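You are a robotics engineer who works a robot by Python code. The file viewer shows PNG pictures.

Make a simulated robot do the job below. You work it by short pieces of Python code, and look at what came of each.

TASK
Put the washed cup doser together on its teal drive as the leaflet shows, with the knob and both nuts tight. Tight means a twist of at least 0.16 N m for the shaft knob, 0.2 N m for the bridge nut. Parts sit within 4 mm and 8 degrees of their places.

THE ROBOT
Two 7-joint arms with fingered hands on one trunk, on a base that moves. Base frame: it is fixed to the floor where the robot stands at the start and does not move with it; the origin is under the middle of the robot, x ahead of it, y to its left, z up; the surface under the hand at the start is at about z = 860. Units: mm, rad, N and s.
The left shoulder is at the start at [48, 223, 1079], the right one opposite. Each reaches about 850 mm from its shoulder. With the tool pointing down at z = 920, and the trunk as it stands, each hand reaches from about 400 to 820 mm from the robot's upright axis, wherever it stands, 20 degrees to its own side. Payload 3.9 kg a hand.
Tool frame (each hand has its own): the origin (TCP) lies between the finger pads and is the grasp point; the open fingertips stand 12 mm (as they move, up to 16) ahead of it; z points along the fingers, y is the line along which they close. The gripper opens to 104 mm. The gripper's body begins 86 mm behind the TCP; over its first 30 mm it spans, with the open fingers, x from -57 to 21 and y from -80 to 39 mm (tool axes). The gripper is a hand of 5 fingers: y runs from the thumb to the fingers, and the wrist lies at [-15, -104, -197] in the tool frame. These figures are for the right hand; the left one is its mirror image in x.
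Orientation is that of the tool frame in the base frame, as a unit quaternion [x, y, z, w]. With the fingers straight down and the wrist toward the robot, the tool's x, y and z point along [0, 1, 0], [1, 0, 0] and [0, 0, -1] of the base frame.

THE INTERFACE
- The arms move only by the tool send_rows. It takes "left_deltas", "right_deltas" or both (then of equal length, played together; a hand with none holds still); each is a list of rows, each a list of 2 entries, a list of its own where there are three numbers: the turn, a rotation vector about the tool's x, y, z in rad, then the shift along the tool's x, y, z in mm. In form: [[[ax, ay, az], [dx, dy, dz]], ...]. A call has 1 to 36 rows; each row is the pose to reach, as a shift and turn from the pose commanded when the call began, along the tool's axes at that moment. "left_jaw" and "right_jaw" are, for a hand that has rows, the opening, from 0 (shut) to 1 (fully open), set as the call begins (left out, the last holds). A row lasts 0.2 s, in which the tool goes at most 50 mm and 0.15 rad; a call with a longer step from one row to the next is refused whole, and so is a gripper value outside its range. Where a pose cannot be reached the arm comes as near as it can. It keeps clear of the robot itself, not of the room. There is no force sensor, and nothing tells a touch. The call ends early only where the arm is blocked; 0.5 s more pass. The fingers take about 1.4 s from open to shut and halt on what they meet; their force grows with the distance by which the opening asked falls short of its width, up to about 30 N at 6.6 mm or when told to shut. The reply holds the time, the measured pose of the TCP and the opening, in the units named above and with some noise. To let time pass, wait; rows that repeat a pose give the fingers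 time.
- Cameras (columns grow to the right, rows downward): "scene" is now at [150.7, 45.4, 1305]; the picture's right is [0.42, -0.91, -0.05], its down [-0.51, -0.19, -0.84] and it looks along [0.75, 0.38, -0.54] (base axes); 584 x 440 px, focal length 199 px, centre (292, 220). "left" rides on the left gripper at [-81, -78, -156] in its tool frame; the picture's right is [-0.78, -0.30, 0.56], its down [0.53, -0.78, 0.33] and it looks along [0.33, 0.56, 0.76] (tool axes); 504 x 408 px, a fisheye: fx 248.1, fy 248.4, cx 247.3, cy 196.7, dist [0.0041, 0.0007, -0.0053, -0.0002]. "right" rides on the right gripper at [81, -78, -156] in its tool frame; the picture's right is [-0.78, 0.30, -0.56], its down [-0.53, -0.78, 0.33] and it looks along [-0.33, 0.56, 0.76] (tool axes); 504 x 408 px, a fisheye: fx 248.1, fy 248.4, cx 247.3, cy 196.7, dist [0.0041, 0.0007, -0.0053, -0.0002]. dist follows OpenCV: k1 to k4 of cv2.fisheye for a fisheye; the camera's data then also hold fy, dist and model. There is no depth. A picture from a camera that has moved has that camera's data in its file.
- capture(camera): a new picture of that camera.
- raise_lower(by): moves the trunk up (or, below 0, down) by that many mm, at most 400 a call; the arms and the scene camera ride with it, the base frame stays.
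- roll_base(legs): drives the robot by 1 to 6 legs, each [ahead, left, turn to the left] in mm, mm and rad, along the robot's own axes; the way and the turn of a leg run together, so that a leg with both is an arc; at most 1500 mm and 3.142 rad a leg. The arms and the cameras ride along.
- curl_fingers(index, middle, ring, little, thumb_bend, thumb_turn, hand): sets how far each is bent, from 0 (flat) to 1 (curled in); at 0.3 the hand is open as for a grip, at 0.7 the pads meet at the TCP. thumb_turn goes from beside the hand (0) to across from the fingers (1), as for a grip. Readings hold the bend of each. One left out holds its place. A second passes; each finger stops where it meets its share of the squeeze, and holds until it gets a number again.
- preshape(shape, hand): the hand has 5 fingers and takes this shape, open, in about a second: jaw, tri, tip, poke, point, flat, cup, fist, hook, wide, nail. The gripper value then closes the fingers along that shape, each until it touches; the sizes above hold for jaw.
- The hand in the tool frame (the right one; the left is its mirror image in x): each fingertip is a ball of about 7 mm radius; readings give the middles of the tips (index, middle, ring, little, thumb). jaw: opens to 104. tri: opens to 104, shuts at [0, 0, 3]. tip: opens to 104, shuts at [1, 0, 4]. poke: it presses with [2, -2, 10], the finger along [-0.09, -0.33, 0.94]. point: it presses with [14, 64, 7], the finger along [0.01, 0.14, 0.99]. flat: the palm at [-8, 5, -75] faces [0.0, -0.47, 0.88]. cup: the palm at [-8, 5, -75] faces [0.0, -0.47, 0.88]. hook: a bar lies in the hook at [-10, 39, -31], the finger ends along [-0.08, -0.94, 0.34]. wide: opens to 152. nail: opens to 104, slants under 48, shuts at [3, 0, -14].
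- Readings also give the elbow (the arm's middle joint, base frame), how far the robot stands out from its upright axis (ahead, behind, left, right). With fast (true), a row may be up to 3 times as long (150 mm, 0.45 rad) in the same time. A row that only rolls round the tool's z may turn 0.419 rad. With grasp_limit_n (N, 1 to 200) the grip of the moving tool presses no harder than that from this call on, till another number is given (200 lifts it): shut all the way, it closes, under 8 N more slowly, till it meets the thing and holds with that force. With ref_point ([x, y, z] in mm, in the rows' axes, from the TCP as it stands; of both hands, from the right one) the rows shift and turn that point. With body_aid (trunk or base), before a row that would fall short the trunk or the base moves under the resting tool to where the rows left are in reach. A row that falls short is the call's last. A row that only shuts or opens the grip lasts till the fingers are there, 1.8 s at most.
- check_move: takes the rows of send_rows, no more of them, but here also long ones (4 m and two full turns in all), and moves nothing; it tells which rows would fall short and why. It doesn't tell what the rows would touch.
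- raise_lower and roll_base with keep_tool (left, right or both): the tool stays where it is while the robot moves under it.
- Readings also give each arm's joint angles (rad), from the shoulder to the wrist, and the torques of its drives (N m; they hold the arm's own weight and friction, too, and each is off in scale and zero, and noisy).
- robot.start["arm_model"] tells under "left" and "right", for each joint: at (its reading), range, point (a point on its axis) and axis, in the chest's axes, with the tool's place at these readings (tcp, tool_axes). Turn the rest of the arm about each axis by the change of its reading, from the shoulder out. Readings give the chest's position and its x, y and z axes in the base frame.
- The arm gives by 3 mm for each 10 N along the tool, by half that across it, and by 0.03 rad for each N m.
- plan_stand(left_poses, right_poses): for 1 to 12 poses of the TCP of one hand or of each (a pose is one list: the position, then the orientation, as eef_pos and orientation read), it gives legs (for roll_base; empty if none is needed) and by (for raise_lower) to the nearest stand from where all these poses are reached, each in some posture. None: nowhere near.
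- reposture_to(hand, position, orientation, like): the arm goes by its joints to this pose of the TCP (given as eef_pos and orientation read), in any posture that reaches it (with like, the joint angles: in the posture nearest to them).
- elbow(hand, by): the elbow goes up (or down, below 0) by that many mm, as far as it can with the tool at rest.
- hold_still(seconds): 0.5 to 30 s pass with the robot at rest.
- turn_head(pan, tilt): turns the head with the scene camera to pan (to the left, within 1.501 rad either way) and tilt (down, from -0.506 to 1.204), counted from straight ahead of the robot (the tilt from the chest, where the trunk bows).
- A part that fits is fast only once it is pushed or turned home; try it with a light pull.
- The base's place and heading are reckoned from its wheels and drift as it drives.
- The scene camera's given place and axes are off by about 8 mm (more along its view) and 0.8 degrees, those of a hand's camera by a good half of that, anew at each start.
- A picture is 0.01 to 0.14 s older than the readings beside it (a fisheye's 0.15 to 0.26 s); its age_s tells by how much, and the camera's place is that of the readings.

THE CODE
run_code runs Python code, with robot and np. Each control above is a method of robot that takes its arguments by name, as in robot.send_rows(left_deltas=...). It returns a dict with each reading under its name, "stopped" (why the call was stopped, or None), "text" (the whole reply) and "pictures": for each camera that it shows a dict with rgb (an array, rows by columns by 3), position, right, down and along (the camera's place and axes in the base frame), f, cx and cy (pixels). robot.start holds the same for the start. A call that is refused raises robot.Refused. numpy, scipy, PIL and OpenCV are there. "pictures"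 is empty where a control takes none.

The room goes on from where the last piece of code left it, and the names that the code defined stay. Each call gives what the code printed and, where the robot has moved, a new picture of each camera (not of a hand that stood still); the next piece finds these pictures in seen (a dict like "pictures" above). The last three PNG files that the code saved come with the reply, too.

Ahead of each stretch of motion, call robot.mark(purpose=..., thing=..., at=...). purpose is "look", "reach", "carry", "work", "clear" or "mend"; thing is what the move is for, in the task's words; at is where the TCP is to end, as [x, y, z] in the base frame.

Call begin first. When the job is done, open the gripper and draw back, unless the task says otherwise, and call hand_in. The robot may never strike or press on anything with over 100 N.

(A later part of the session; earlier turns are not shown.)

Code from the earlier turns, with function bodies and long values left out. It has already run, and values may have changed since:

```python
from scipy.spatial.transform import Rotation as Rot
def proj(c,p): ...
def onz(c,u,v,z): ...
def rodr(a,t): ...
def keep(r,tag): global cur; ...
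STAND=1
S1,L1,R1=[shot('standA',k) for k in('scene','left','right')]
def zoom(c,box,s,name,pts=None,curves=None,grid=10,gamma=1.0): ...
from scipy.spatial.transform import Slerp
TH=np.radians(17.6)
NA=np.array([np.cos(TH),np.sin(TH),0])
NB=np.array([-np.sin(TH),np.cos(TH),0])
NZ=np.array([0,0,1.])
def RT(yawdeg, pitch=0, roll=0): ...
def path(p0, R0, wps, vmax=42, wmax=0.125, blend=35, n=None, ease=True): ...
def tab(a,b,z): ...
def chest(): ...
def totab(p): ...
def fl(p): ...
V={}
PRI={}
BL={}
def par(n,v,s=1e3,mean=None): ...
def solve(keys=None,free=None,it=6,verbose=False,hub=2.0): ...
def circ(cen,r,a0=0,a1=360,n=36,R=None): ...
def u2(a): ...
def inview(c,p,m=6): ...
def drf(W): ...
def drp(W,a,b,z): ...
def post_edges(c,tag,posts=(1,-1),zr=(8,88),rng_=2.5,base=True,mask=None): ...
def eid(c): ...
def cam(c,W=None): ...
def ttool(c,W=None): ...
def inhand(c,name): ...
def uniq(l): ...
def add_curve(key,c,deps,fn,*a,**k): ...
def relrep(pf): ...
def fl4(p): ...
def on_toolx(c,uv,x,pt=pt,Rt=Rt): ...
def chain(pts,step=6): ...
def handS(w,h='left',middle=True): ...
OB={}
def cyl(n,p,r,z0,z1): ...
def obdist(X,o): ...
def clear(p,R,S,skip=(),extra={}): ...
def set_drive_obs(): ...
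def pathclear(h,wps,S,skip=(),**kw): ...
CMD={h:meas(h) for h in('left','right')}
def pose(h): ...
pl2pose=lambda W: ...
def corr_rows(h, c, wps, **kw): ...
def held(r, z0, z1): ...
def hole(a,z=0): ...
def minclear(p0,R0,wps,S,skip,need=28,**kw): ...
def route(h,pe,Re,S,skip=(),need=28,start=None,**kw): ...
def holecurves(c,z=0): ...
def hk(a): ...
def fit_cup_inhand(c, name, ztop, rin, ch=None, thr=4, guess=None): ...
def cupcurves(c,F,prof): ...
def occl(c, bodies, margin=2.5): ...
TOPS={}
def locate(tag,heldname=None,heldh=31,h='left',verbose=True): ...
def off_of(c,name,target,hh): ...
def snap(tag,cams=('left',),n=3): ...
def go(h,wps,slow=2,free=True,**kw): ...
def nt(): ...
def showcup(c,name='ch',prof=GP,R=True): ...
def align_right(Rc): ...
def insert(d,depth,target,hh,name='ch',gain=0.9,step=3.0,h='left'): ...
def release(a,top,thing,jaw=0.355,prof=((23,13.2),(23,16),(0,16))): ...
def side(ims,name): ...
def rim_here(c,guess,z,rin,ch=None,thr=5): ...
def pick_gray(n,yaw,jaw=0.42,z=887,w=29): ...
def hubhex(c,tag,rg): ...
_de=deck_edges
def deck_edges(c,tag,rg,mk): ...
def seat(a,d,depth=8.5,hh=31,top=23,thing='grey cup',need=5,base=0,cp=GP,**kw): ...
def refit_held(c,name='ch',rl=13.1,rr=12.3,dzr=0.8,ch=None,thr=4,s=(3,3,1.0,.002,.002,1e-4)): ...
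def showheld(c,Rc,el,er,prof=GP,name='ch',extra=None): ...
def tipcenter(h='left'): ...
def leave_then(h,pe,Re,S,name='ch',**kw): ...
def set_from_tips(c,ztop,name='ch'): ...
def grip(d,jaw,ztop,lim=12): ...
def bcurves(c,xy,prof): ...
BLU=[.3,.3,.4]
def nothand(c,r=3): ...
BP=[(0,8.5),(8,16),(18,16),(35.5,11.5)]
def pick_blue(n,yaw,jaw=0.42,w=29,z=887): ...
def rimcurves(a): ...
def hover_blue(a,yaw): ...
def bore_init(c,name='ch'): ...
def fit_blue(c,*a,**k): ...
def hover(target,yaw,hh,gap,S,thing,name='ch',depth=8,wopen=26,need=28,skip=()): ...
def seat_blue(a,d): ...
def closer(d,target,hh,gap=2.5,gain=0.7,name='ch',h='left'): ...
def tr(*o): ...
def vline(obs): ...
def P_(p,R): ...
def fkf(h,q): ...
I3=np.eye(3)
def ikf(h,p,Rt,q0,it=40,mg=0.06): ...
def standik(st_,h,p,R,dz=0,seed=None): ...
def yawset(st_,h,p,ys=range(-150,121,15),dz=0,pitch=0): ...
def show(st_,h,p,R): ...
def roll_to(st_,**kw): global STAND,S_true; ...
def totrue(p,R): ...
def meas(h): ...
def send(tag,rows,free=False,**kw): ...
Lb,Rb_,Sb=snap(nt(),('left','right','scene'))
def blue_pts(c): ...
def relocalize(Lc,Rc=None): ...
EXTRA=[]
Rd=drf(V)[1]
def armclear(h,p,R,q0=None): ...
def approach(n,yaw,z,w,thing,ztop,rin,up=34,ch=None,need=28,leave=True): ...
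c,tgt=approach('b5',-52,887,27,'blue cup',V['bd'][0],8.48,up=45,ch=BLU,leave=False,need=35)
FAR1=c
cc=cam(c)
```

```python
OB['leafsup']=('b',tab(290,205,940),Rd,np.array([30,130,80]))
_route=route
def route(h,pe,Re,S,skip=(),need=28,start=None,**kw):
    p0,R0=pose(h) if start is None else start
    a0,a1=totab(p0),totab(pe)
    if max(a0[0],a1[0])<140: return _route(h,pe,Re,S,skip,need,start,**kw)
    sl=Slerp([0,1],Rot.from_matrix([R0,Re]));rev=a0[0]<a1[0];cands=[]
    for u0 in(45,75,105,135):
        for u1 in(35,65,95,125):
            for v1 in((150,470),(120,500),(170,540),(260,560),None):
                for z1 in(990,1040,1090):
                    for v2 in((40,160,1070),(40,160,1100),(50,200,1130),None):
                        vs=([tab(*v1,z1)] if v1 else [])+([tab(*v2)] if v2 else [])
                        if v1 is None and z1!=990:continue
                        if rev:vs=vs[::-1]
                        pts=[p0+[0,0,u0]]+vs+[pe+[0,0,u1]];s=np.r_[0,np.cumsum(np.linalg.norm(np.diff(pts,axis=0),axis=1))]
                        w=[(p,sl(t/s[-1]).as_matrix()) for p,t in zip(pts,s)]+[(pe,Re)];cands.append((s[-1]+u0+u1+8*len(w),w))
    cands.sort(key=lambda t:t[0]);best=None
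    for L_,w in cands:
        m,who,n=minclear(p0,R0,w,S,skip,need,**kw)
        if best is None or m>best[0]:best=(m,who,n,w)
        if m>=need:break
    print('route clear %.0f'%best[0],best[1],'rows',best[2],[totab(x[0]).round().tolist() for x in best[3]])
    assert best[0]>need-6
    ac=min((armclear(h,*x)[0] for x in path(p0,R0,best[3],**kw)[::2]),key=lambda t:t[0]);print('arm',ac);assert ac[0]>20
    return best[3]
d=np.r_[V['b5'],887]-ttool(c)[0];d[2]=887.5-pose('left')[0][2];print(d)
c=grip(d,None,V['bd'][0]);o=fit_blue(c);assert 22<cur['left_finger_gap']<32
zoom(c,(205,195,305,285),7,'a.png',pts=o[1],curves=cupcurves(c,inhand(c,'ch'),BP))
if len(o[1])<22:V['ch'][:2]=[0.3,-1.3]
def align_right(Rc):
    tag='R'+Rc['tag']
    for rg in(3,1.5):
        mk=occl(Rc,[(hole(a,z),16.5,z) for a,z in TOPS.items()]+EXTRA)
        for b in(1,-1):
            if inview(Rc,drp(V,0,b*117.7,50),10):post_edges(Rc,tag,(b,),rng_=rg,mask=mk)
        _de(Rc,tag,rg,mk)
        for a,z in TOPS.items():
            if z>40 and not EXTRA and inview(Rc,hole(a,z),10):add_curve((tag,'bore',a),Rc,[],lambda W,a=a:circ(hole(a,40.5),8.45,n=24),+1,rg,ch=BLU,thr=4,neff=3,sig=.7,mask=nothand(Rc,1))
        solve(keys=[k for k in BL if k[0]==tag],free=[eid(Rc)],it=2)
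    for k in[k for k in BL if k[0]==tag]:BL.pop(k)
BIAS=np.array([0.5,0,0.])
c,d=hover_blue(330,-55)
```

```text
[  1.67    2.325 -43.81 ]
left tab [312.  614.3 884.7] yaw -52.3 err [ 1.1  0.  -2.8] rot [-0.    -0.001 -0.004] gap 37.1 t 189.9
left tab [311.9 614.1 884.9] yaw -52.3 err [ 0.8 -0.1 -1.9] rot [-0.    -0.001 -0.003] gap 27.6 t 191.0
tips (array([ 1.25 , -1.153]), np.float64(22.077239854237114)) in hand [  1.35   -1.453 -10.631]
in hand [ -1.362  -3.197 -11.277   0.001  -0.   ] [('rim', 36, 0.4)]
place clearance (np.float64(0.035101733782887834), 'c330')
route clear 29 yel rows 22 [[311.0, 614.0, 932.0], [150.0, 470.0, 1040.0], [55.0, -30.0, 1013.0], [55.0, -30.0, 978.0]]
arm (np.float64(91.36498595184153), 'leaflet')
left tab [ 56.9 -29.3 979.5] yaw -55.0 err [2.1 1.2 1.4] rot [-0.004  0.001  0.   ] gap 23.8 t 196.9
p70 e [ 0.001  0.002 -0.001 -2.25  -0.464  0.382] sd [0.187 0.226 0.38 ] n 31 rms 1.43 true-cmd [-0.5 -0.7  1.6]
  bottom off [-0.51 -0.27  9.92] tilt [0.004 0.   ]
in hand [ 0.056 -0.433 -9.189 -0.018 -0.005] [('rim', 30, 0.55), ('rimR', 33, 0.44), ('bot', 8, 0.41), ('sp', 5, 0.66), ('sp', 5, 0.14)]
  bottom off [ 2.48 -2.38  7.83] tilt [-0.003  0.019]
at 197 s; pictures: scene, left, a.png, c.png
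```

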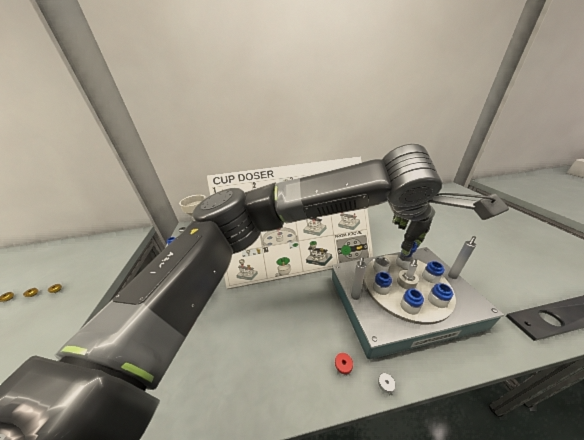

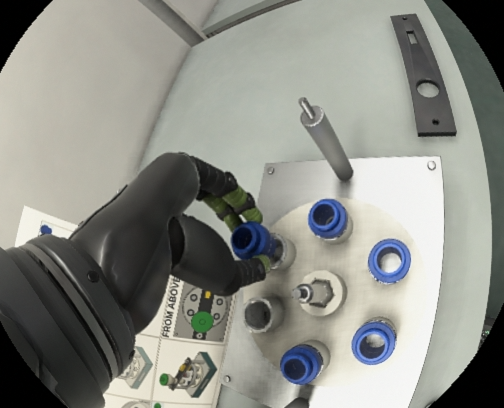

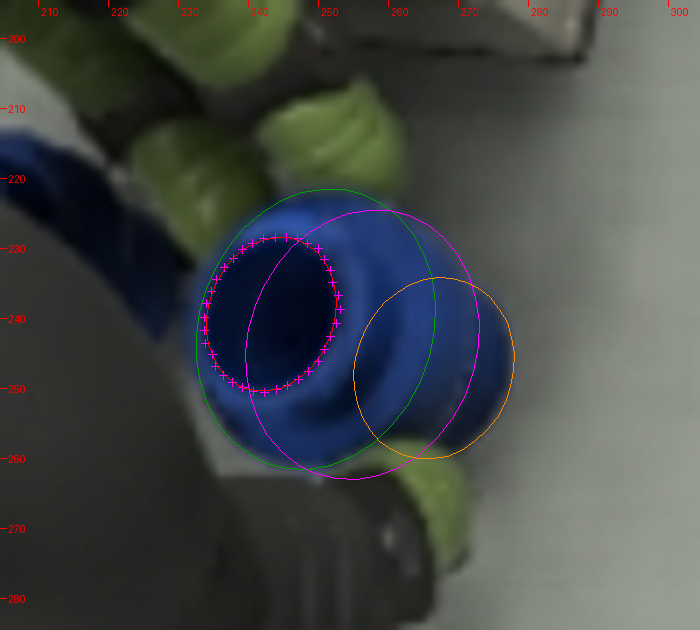

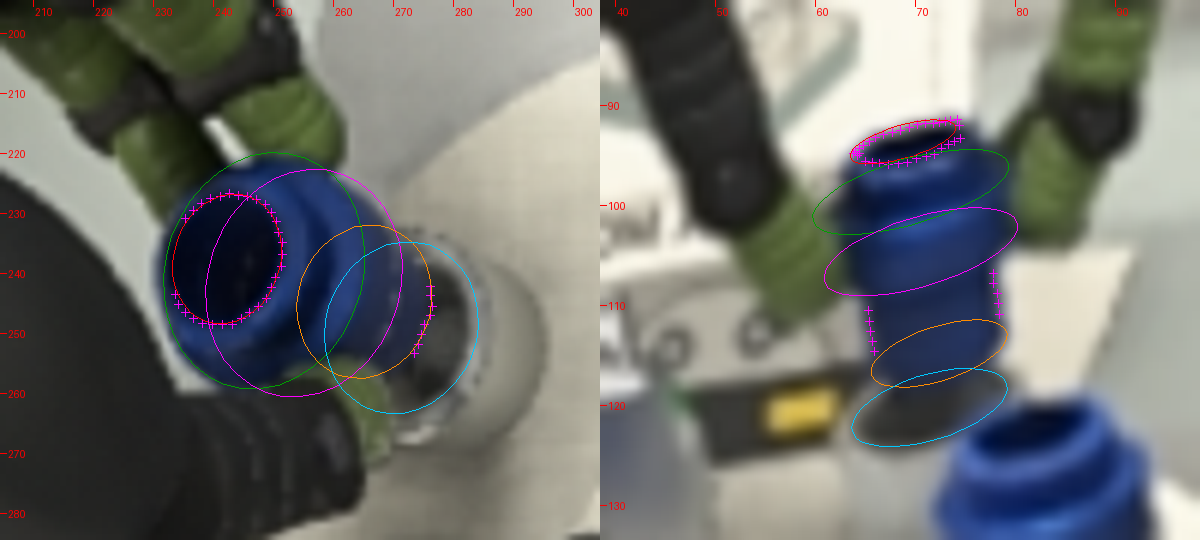

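```python
def locate(tag,heldname=None,heldh=31,h='left',verbose=True,c=None,heldr=16.5,rgs=(5,3,1.5)):
    c=snap(tag,(h,)) if c is None else c
    tag=c['tag'];eid(c)
    for rg in rgs:
        bodies=[(hole(a,z),16.5,z) for a,z in TOPS.items()]+[(drp(V,0,0,30),18,21),(drp(V,0,0,82),7.5,52)]+EXTRA
        hb=[(inhand(c,heldname)(V)[0],heldr,heldh)] if heldname else []
        posts=[(drp(V,0,b*117.7,98),9,98) for b in(1,-1)];E=[]
        for k in[k for k in BL if k[0]==tag]:BL.pop(k)
        for b in(1,-1):
            if inview(c,drp(V,0,b*117.7,30)):E.append(post_edges(c,tag,(b,),rng_=rg,mask=occl(c,bodies+hb),zr=(8,POSTZ)))
        if not EXTRA:
            mk=occl(c,hb+posts+[(drp(V,0,0,82),7.5,52)],1)
            for a,z in TOPS.items():
                if z>40 and inview(c,hole(a,z),10):E.append(add_curve((tag,'bore',a),c,[],lambda W,a=a:circ(hole(a,40.5),8.45,n=24),+1,min(rg,3),ch=BLU,thr=5,neff=3,sig=.6,mask=mk))
        if rg<4:
            E.append(_de(c,tag,rg,occl(c,bodies+hb+posts)))
            if not EXTRA:E.append(hubhex(c,tag,rg))
        keys=[k for k in BL if k[0]==tag];sd=solve(keys=keys,free=[eid(c)],it=4)
    c['E']=np.vstack(E);f=np.concatenate([BL[k][1](V) for k in keys])
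    if verbose:print(tag,'e',V[eid(c)],'sd',sd[eid(c)][3:],'n',len(f),'rms %.2f'%np.sqrt(np.mean(f**2)),'true-cmd',(np.array([NA,NB,NZ])@(ttool(c)[0]-pose(h)[0])).round(1))
    return c
POSTZ=88
V[eid(c)][:]=PRI[eid(c)][0];PRI[eid(c)][1][3:]=2.5
c=locate(None,'ch',35.5,c=c)
o=fit_blue(c,(1,1,1,.02,.02,1e-4),right=True);d=off_of(c,'ch',hole(330,23),35.5);showheld(c,*o,prof=BP,extra=rimcurves(330))
zoom(c,(210,90,460,408),3,'a.png',pts=c['E'])
```

```text
p70 e [-0.003  0.    -0.001 -2.58  -1.69  -0.525] sd [0.11  0.103 0.239] n 158 rms 0.54 true-cmd [-1.2 -1.8  0.7]
in hand [ -0.302  -0.886 -10.094  -0.012   0.   ] [('rim', 30, 0.45), ('rimR', 35, 0.31), ('bot', 7, 0.32), ('sp', 5, 0.43), ('sp', 5, 0.39)]
  bottom off [ 1.28 -3.12  7.83] tilt [-0.004  0.015]
at 197 s; pictures: c.png, a.png
```

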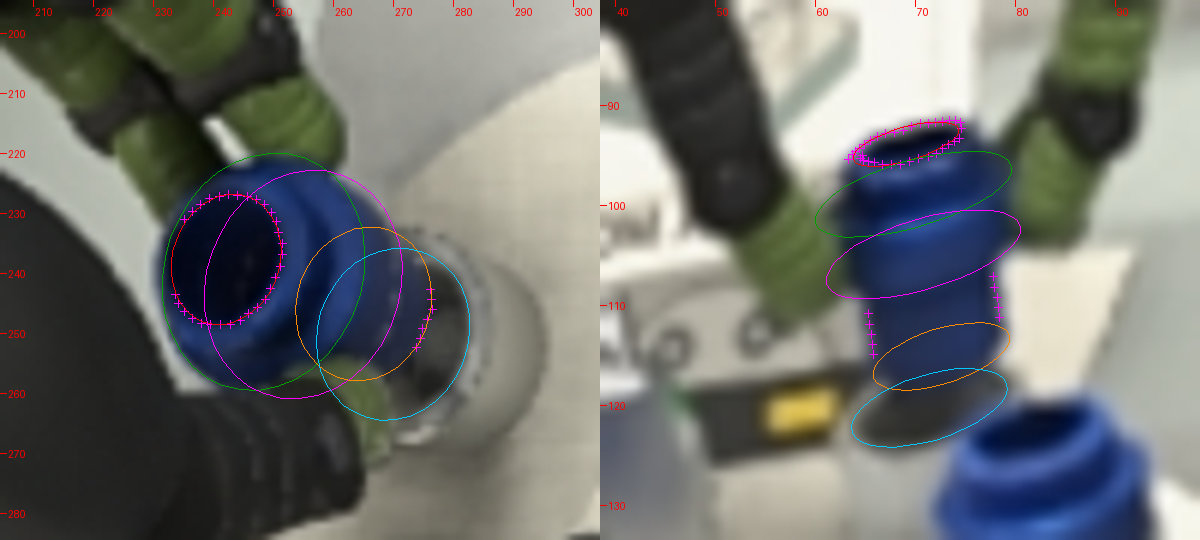

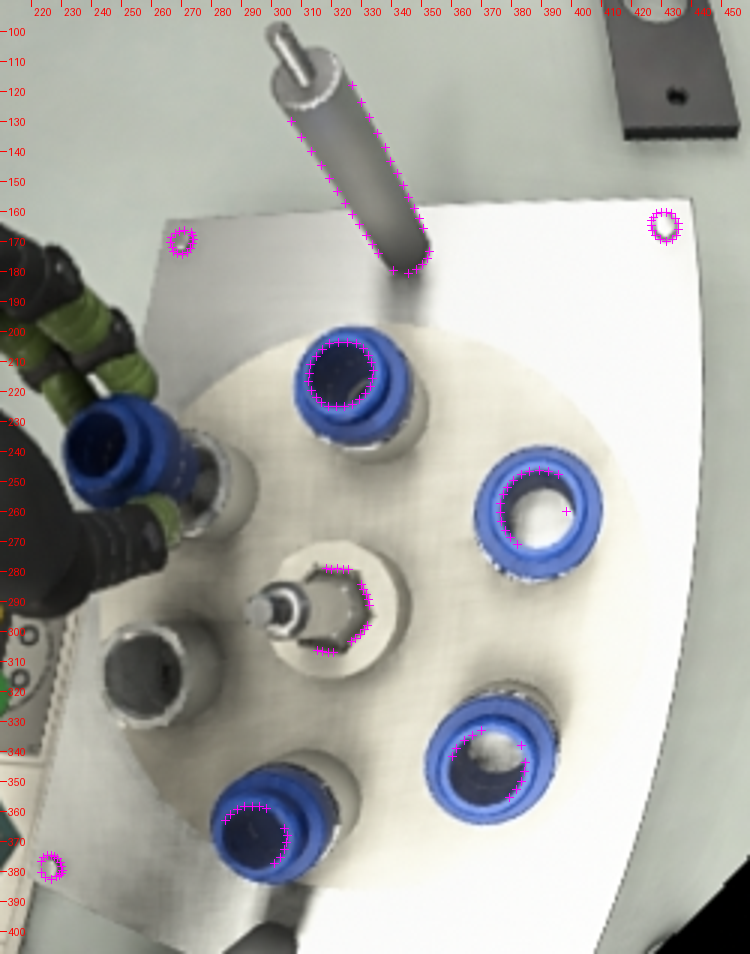

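```python
c,d=closer(d,hole(330,23),35.5,3,gain=0.8)
if np.hypot(*d[:2])<2.5: seat_blue(330,d)
```

```text
left tab [ 55.7 -27.  974.4] yaw -55.0 err [1.4 0.7 0.7] rot [-0.005  0.001  0.   ] gap 23.8 t 197.7
p71 e [-0.001  0.001 -0.    -2.549 -2.141  1.017] sd [0.108 0.098 0.223] n 181 rms 0.52 true-cmd [-0.2 -1.3  1.3]
  bottom off [ 1.27 -0.15  3.66] tilt [-0.005  0.016]
left tab [ 54.4 -27.3 954.8] yaw -55.0 err [1.2 0.3 2.8] rot [-0.007 -0.001 -0.   ] gap 24.4 t 199.8
p72 e [-0.002 -0.001 -0.002 -1.31   0.482  0.209] sd [0.094 0.082 0.195] n 172 rms 0.65 true-cmd [-0.6 -0.6  1.6]
  bottom off [ -0.26   0.57 -17.66] tilt [-0.007  0.019]
left tab [ 54.4 -26.4 952.5] yaw -55.0 err [1.3 1.2 0.5] rot [-0.004  0.002 -0.   ] gap 37.3 t 201.4
[[-9.5, 25.7, 3.8], [9.2, 25.3, 3.5], [24.7, -7.2, -56.6], [36.3, -7.7, -64.0], [-0.1, -25.8, 2.6]]
p73 e [ 0.     0.001 -0.001 -1.225 -0.516  1.051] sd [0.095 0.079 0.193] n 191 rms 0.67 true-cmd [-0.8  0.4  0.1]
at 201 s; pictures: scene, left, b.png
```

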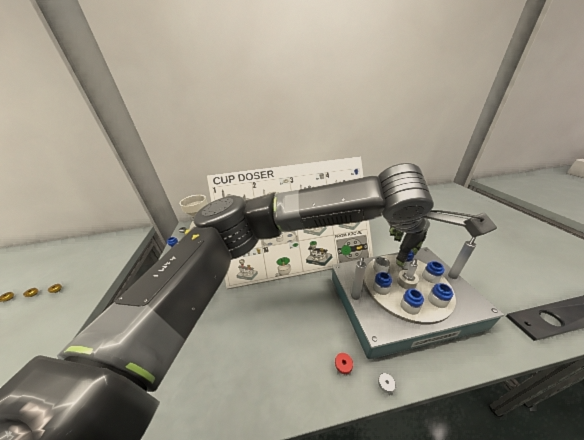

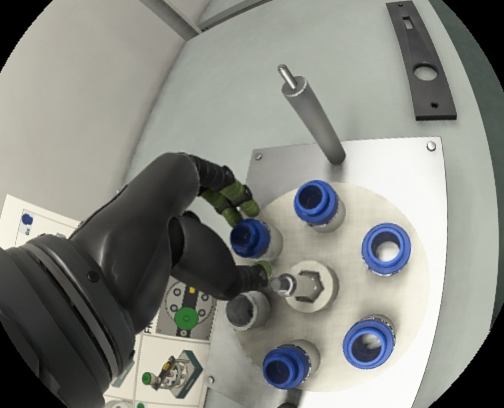

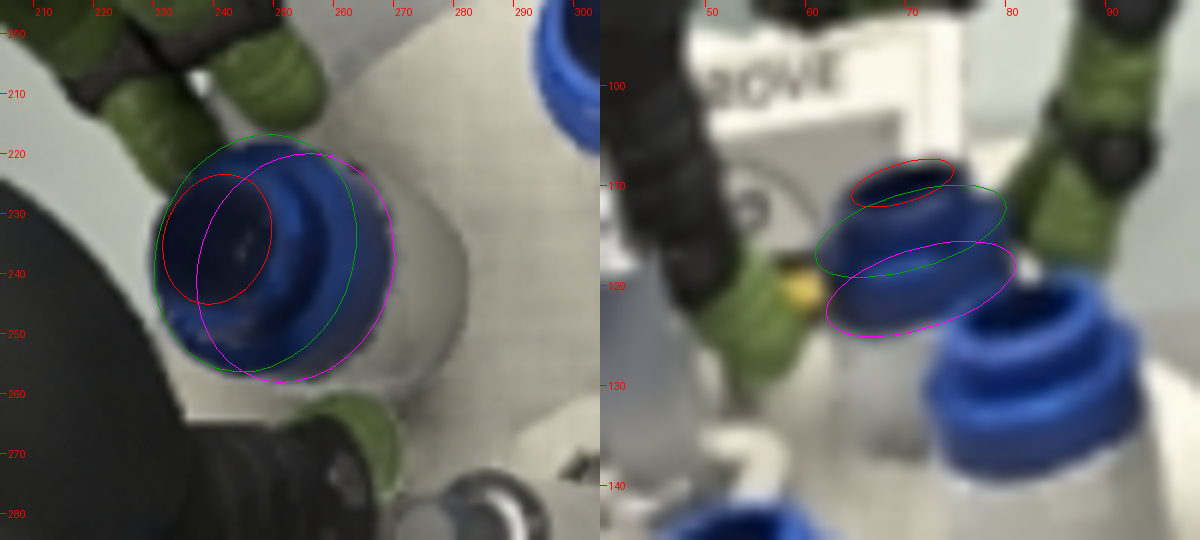

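```python
par('hop',[*V['p_hop'],40])
def hop_edges(c_,tag,rg):return add_curve((tag,'hop'),c_,['hop'],lambda W:circ(W['hop'][:3],W['hop'][3],n=36),-1,rg,thr=6,neff=8,sig=.5,mask=nothand(c_))
p,e=tr((FAR1,145.5,123),(R1,175,11.6),(L1,229.1,83.2));print(totab(p),e);V['hop'][:3]=p
zoom(FAR1,(110,75,230,185),8,'a.png',curves=[proj(cam(FAR1),circ(p-NZ*z,r_,0,359.9)[0]) for z,r_ in((0,40),(25,40),(60,17))])
V['p_hop'][:]=p;cyl('hop',p,42,965,p[2]+1);cyl('hop2',p,32,945,965);cyl('hop3',p,19,880,945)
for y in range(-70,50,10):print(y,'%.0f%s'%clear(np.r_[V['b6'],887],RT(y),handS(28),skip=['b6']),armclear('left',np.r_[V['b6'],887],RT(y))[2:])
```

```text
[427.761 523.007 993.358] [array([ 0.4, -0.2]), array([ 0.4, -0.1]), array([-0.2,  0.3])]
-70 3rack (array([ 1.52,  1.33, -1.25,  0.7 ,  2.05, -1.43, -1.28]), np.float64(0.001))
-60 3rack (array([ 1.5 ,  1.42, -1.29,  0.88,  2.05, -1.27, -1.06]), np.float64(0.002))
-50 5rack (array([ 1.49,  1.49, -1.31,  1.02,  2.  , -1.13, -0.83]), np.float64(0.0))
-40 7rack (array([ 1.49,  1.54, -1.33,  1.15,  1.9 , -1.03, -0.58]), np.float64(0.001))
-30 10rack (array([ 1.48,  1.57, -1.34,  1.25,  1.75, -0.96, -0.3 ]), np.float64(0.0))
-20 14rack (array([ 1.48,  1.6 , -1.35,  1.33,  1.58, -0.93, -0.  ]), np.float64(0.0))
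-10 19rack (array([ 1.48,  1.6 , -1.35,  1.4 ,  1.41, -0.95,  0.29]), np.float64(0.0))
0 24rack (array([ 1.49,  1.59, -1.35,  1.45,  1.25, -1.01,  0.56]), np.float64(0.0))
10 26rack (array([ 1.5 ,  1.57, -1.35,  1.48,  1.13, -1.1 ,  0.8 ]), np.float64(0.0))
20 21rack (array([ 1.5 ,  1.54, -1.35,  1.49,  1.03, -1.21,  1.  ]), np.float64(0.0))
30 16rack (array([ 1.51,  1.5 , -1.35,  1.49,  0.97, -1.32,  1.18]), np.float64(0.001))
40 12rack (array([ 1.53,  1.45, -1.37,  1.46,  0.92, -1.44,  1.34]), np.float64(0.0))
at 201 s; pictures: a.png
```

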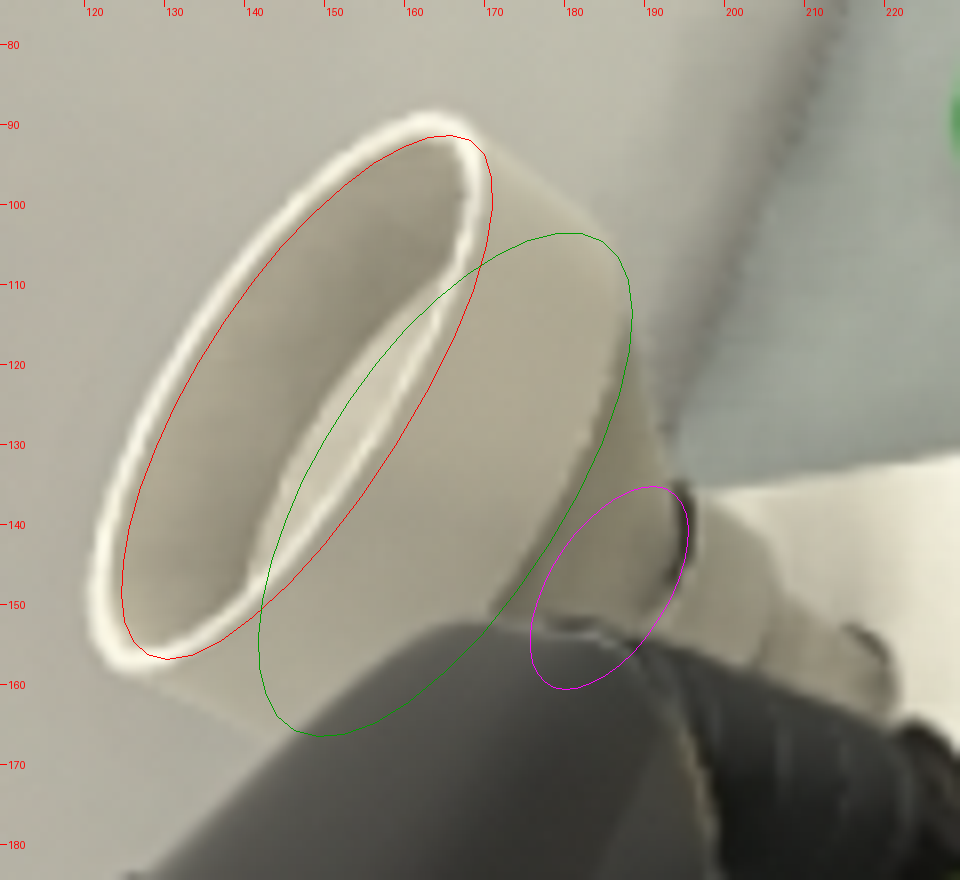

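```python
cyl('hop',V['p_hop']+NA*2,44,965,998)
c,tgt=approach('b6',-5,887,29,'blue cup',V['bd'][0],8.48,up=42,ch=BLU,need=30);FAR2=c
xy=rim_here(c,V['b6'],V['bd'][0],8.48,BLU,3)
zoom(c,(130,60,400,330),4,'b.png',curves=[proj(cam(c),circ(np.r_[xy,V['bd'][0]],8.5,0,359.9)[0])])
```

```text
grasp clearance (np.float64(21.344342009712022), 'rack')
route clear 31 hop rows 23 [[53.0, -27.0, 1027.0], [150.0, 470.0, 1040.0], [365.0, 613.0, 964.0], [365.0, 613.0, 929.0]]
arm (np.float64(77.45008905992024), 'postLs')
arm [(np.float64(62.538924618772214), 'postLs'), (np.float64(118.03742330525375), 'leaflet'), (np.float64(219.81270778331674), 'leaflet'), (np.float64(179.90608524909865), 'leaflet'), (np.float64(158.85617193264116), 'hop')]
left tab [364.1 613.  927.1] yaw -4.8 err [-0.9  0.2 -1.9] rot [-0.005  0.003  0.004] gap 37.3 t 207.6
seen at [-2.  -1.1] n 34 rms 0.42
at 208 s; pictures: scene, left, b.png
```

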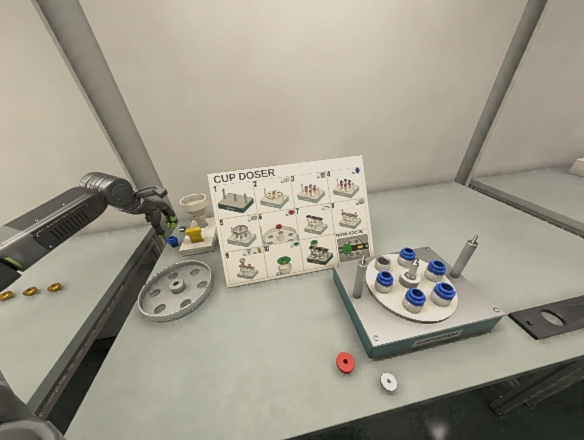

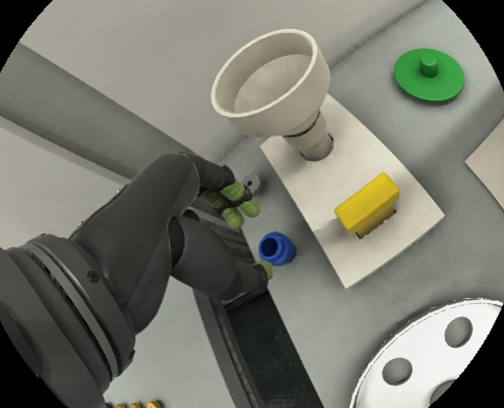

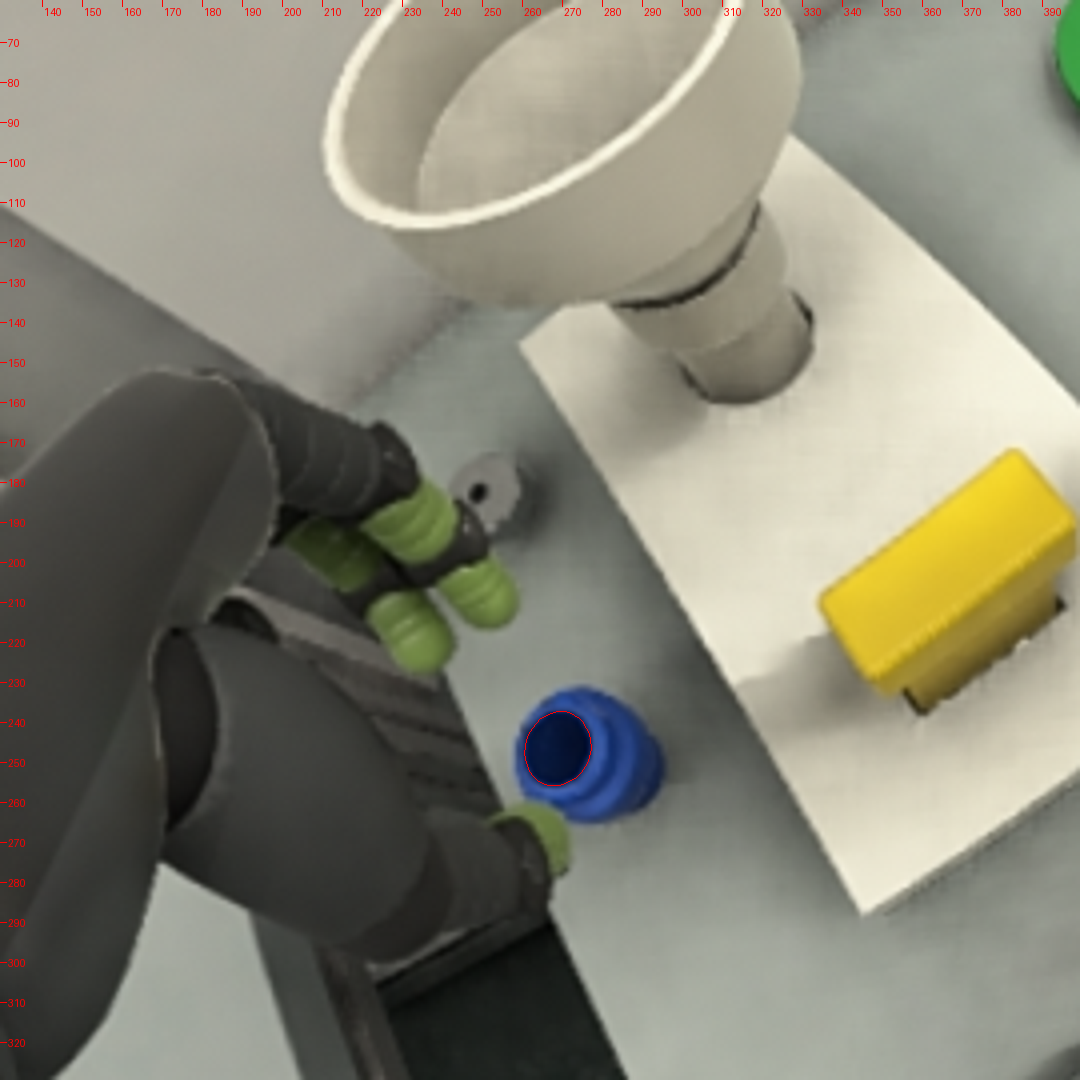

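```python
d=np.r_[xy,887]-ttool(c)[0];d[:2]*=0.7;d[2]=888.5-pose('left')[0][2];print(d)
c=grip(d,0.42,V['bd'][0]);FAR3=c;o=fit_blue(c);assert 22<cur['left_finger_gap']<32
zoom(c,(205,195,305,285),7,'a.png',pts=o[1],curves=cupcurves(c,inhand(c,'ch'),BP))
if len(o[1])<22:V['ch'][:2]=[0.3,-1.3]
BIAS=np.array([-0.5,-0.5,0.])
c,d=hover_blue(30,2)
```

```text
[ -0.709  -0.741 -40.029]
left tab [364.8 612.4 888.1] yaw -4.7 err [ 0.9  0.  -0.4] rot [-0.004  0.002  0.005] gap 42.4 t 208.9
left tab [365.1 612.7 888.1] yaw -4.7 err [ 1.   0.3 -0.3] rot [-0.003  0.002  0.004] gap 24.9 t 210.5
tips (array([0.892, 1.314]), np.float64(21.11973924285945)) in hand [ 0.992  1.014 -7.416]
in hand [ 0.442  0.033 -7.956 -0.004  0.004] [('rim', 34, 0.36)]
place clearance (np.float64(3.7922864112525403), 'c30')
route clear 32 yel rows 23 [[364.0, 612.0, 933.0], [170.0, 540.0, 1040.0], [52.0, 31.0, 1046.0], [52.0, 31.0, 981.0]]
arm (np.float64(88.47610703786175), 'postLs')
left tab [ 51.1  31.8 980.6] yaw 2.1 err [-1.   1.  -0.8] rot [-0.002  0.001  0.002] gap 23.7 t 216.7
p76 e [-0.001  0.    -0.002 -2.431 -0.945 -0.275] sd [0.081 0.108 0.255] n 194 rms 0.55 true-cmd [-3.  -0.4 -1.1]
  bottom off [-2.67  0.08  6.68] tilt [-0.002 -0.002]
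in hand [-0.088 -0.258 -7.887 -0.016 -0.03 ] [('rim', 29, 0.45), ('rimR', 16, 0.42), ('bot', 8, 0.28), ('sp', 4, 0.58)]
  bottom off [-2.48 -1.66  6.63] tilt [-0.015  0.031]
at 217 s; pictures: scene, left, a.png, c.png
```

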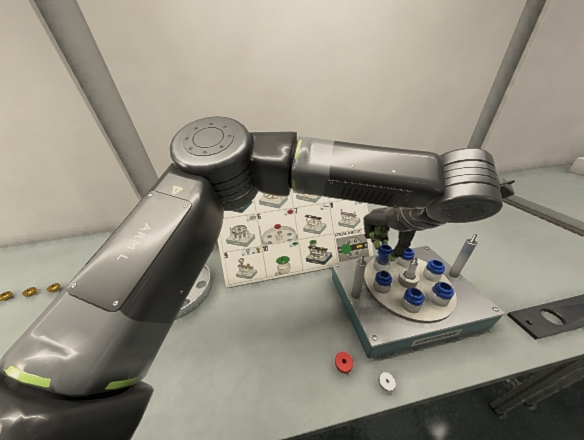

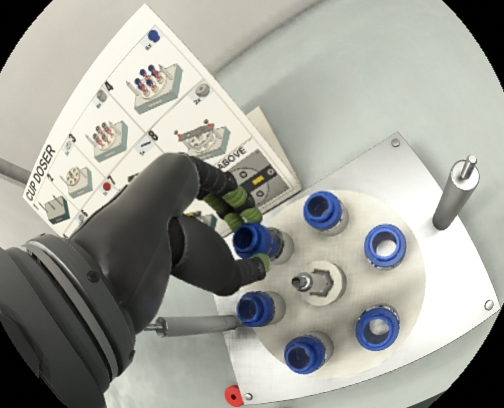

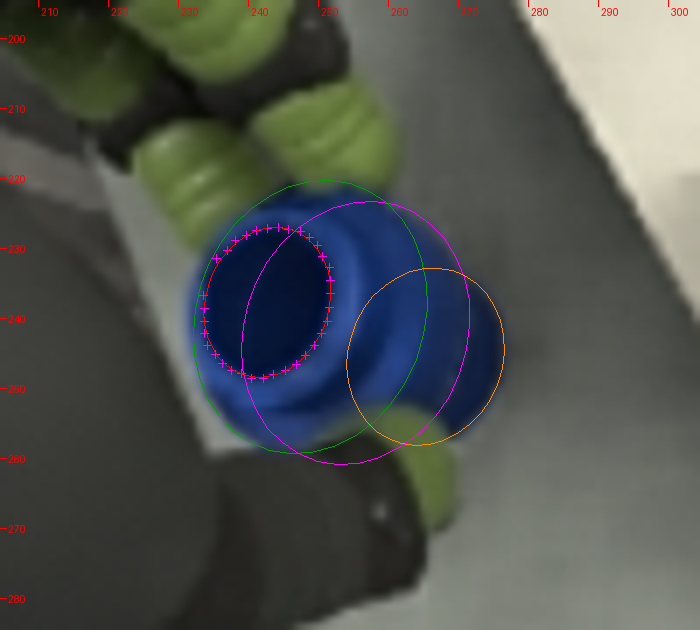

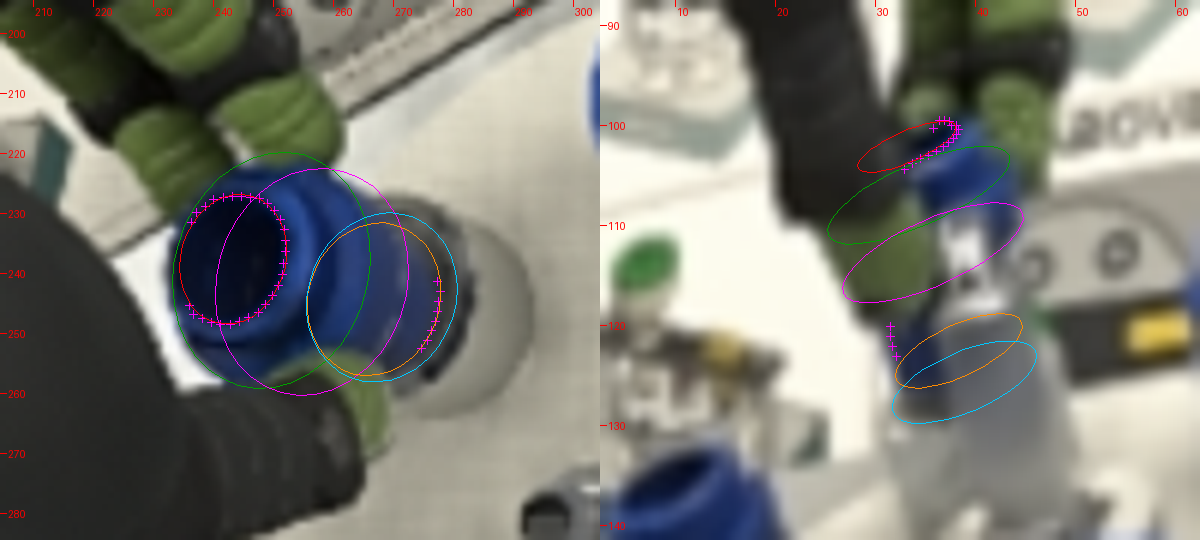

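```python
seat_blue(30,d*[0.85,0.75,1])
par('tr',[*V['p_tray'][:2],865,0.0]);par('trd',[60,12.3,7,23,17,87.5,17])  # bolt r, hole r, bore r, hub h, hub r, rim r, rim h
cc=cam(FAR1);hs=[onz(cc,200+x/4,y/4,865) for x,y in((967,541),(773,645),(757,889),(965,1048),(1165,662))]
ctr=onz(cc,449,184,888);print(totab(ctr),[(round(np.linalg.norm((h_-ctr)[:2]),1),round(np.degrees(np.arctan2(*(h_-ctr)[1::-1]))%60,1)) for h_ in hs])
V['tr'][:2]=ctr[:2];V['tr'][3]=np.arctan2(*(hs[0]-ctr)[1::-1])%(np.pi/3)
trpose=lambda W:(W['tr'][:3],rodr(NZ,W['tr'][3]))
def tray_edges(c_,tag,F,deps,rg,holes=range(6),bore=True,rim=None,thr=10,mask=None):
    E=[];mk=nothand(c_,2) if mask is None else mask
    for k in holes:
        def f(W,k=k):
            p,R=F(W);return circ(p+R@u2(k*np.pi/3)*W['trd'][0],W['trd'][1],n=24,R=R)
        E.append(add_curve((tag,'th',k),c_,deps+['trd'],f,+1,rg,mask=mk,neff=6,thr=thr))
    if bore:E.append(add_curve((tag,'tb'),c_,deps+['trd'],lambda W:circ(F(W)[0]+F(W)[1][:,2]*W['trd'][3],W['trd'][2],n=24,R=F(W)[1]),+1,rg,mask=mk,neff=8,thr=thr))
    return np.vstack(E)
for rg in(3,1.5):
    e1=tray_edges(FAR1,'F1',trpose,['tr'],rg);tray_edges(R1,'R1t',trpose,['tr'],rg);tray_edges(L1,'L1t',trpose,['tr'],rg)
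    solve(keys=[k for k in BL if k[0] in('F1','R1t','L1t')],free=['tr','trd',eid(FAR1)],it=3,verbose=True)
print(totab(V['tr'][:3]),np.degrees(V['tr'][3]-TH),V['trd'],V[eid(FAR1)])
p,R=trpose(V);zoom(FAR1,(340,90,504,310),5,'a.png',pts=e1,curves=[proj(cam(FAR1),circ(p+NZ*z,r_,0,359.9)[0]) for z,r_ in((V['trd'][3],17),(0,17),(17,87.5))],gamma=1.5)
```

```text
left tab [ 54.1  33.4 956.8] yaw 2.1 err [0.4 1.3 0.2] rot [-0.002 -0.001  0.001] gap 23.8 t 218.7
p77 e [-0.    -0.002 -0.    -3.721 -1.211  0.472] sd [0.068 0.092 0.29 ] n 185 rms 0.63 true-cmd [-2.6  0.9  0.4]
  bottom off [ -0.2    0.68 -16.53] tilt [-0.018  0.033]
left tab [ 55.2  33.6 955.9] yaw 2.1 err [ 1.4  1.5 -0.7] rot [0.    0.001 0.001] gap 36.7 t 220.3
[[-9.1, 26.1, 3.6], [7.7, 24.8, 3.4], [25.3, -6.7, -56.8], [36.8, -6.7, -62.7], [-0.3, -27.0, 2.9]]
p78 e [ 0.001 -0.001 -0.    -3.504 -0.798 -1.483] sd [0.067 0.092 0.272] n 198 rms 0.70 true-cmd [-1.9  1.5 -1.6]
[158.143 542.189 888.   ] [(np.float64(60.5), np.float64(47.6)), (np.float64(60.1), np.float64(47.3)), (np.float64(59.7), np.float64(47.5)), (np.float64(59.8), np.float64(47.9)), (np.float64(59.7), np.float64(48.3))]
rms 0.35736769247140693 489
rms 0.32174703886078143 489
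[155.716 541.761 864.984] 29.97316937236333 [60.024 13.039  7.21  21.313 17.    87.5   17.   ] [ 0.001 -0.    -0.001 -2.065  0.277  0.363]
at 220 s; pictures: scene, left, b.png, a.png
```

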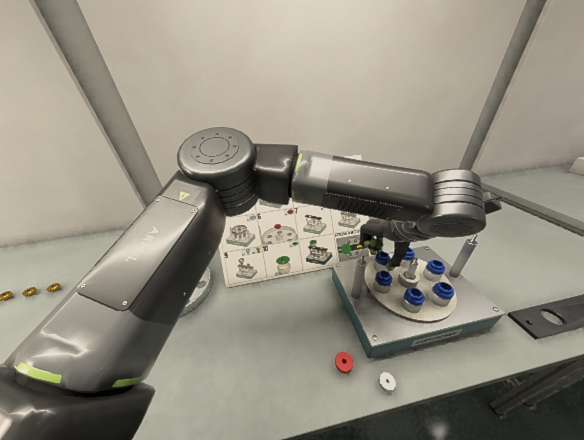

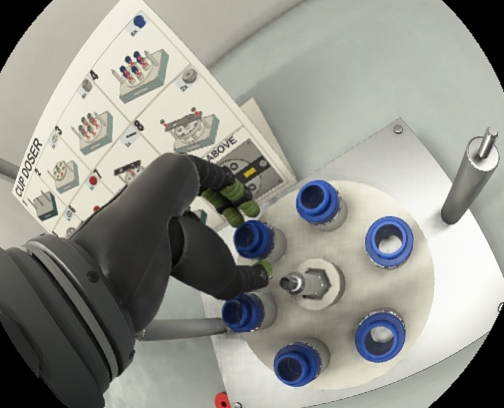

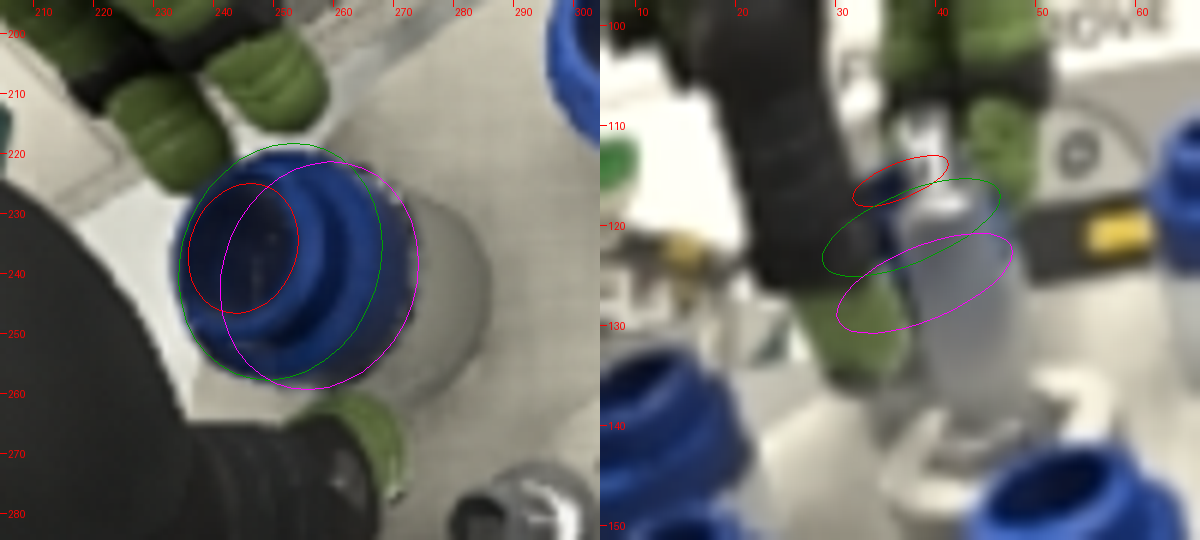

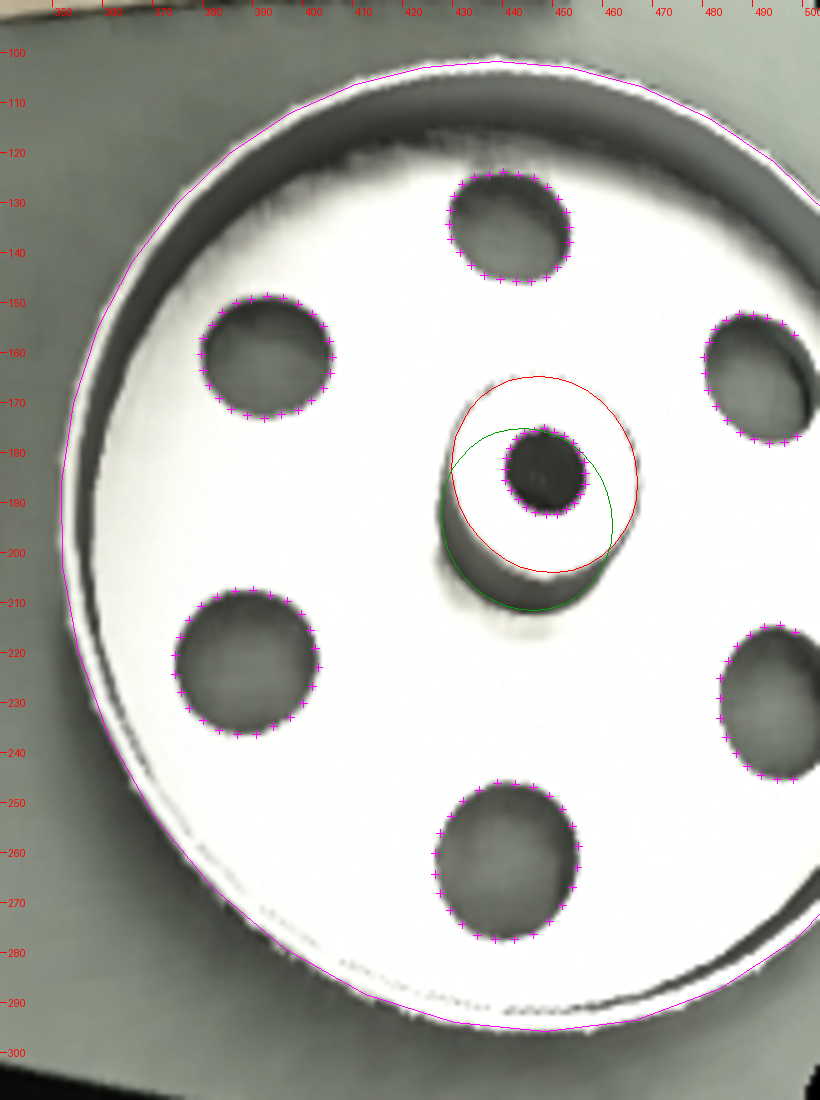

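```python
par('trayxy',V['tr'][:2]);OB['trayxy']=OB.pop('trayhub');cyl('tray',V['tr'],88,860,866)
o=OB.pop('trayxy');cyl('tgt',V['tr'],17,860,887);tgt=np.r_[V['tr'][:2],881]
print(clear(tgt,RT(-35),handS(33),skip=['tgt']))
wps=leave_then('left',tgt+[0,0,36],RT(-35),handS(28));OB.pop('tgt')
robot.mark(purpose='reach',thing='top plate',at=fl(tgt))
go('left',wps,slow=2)
c=snap(nt());PRI[eid(c)][1][3:]=2
for rg in(4,2,1.5):
    e1=tray_edges(c,c['tag'],trpose,['tr'],rg,holes=[0,2,3,4,5]);solve(keys=[k for k in BL if k[0]==c['tag']],free=[eid(c)],it=3,verbose=True)
print(V[eid(c)],totab(ttool(c)[0])-totab(tgt));zoom(c,(185,130,400,350),5,'a.png',pts=e1)
```

```text
(np.float64(3.0), 'tray')
route clear 33 postLs rows 18 [[54.0, 32.0, 1032.0], [40.0, 160.0, 1100.0], [156.0, 542.0, 952.0], [156.0, 542.0, 917.0]]
arm (np.float64(107.33270544568538), 'postLs')
left tab [155.9 541.8 917.7] yaw -35.2 err [0.2 0.  0.7] rot [-0.002  0.002 -0.003] gap 36.7 t 225.3
rms 0.3721664284665513 119
rms 0.3912040999233619 117
rms 0.4043197331503075 118
[ 0.001 -0.001 -0.    -2.488  0.7    0.479] [-2.086  0.882 36.665]
at 225 s; pictures: scene, left, a.png
```

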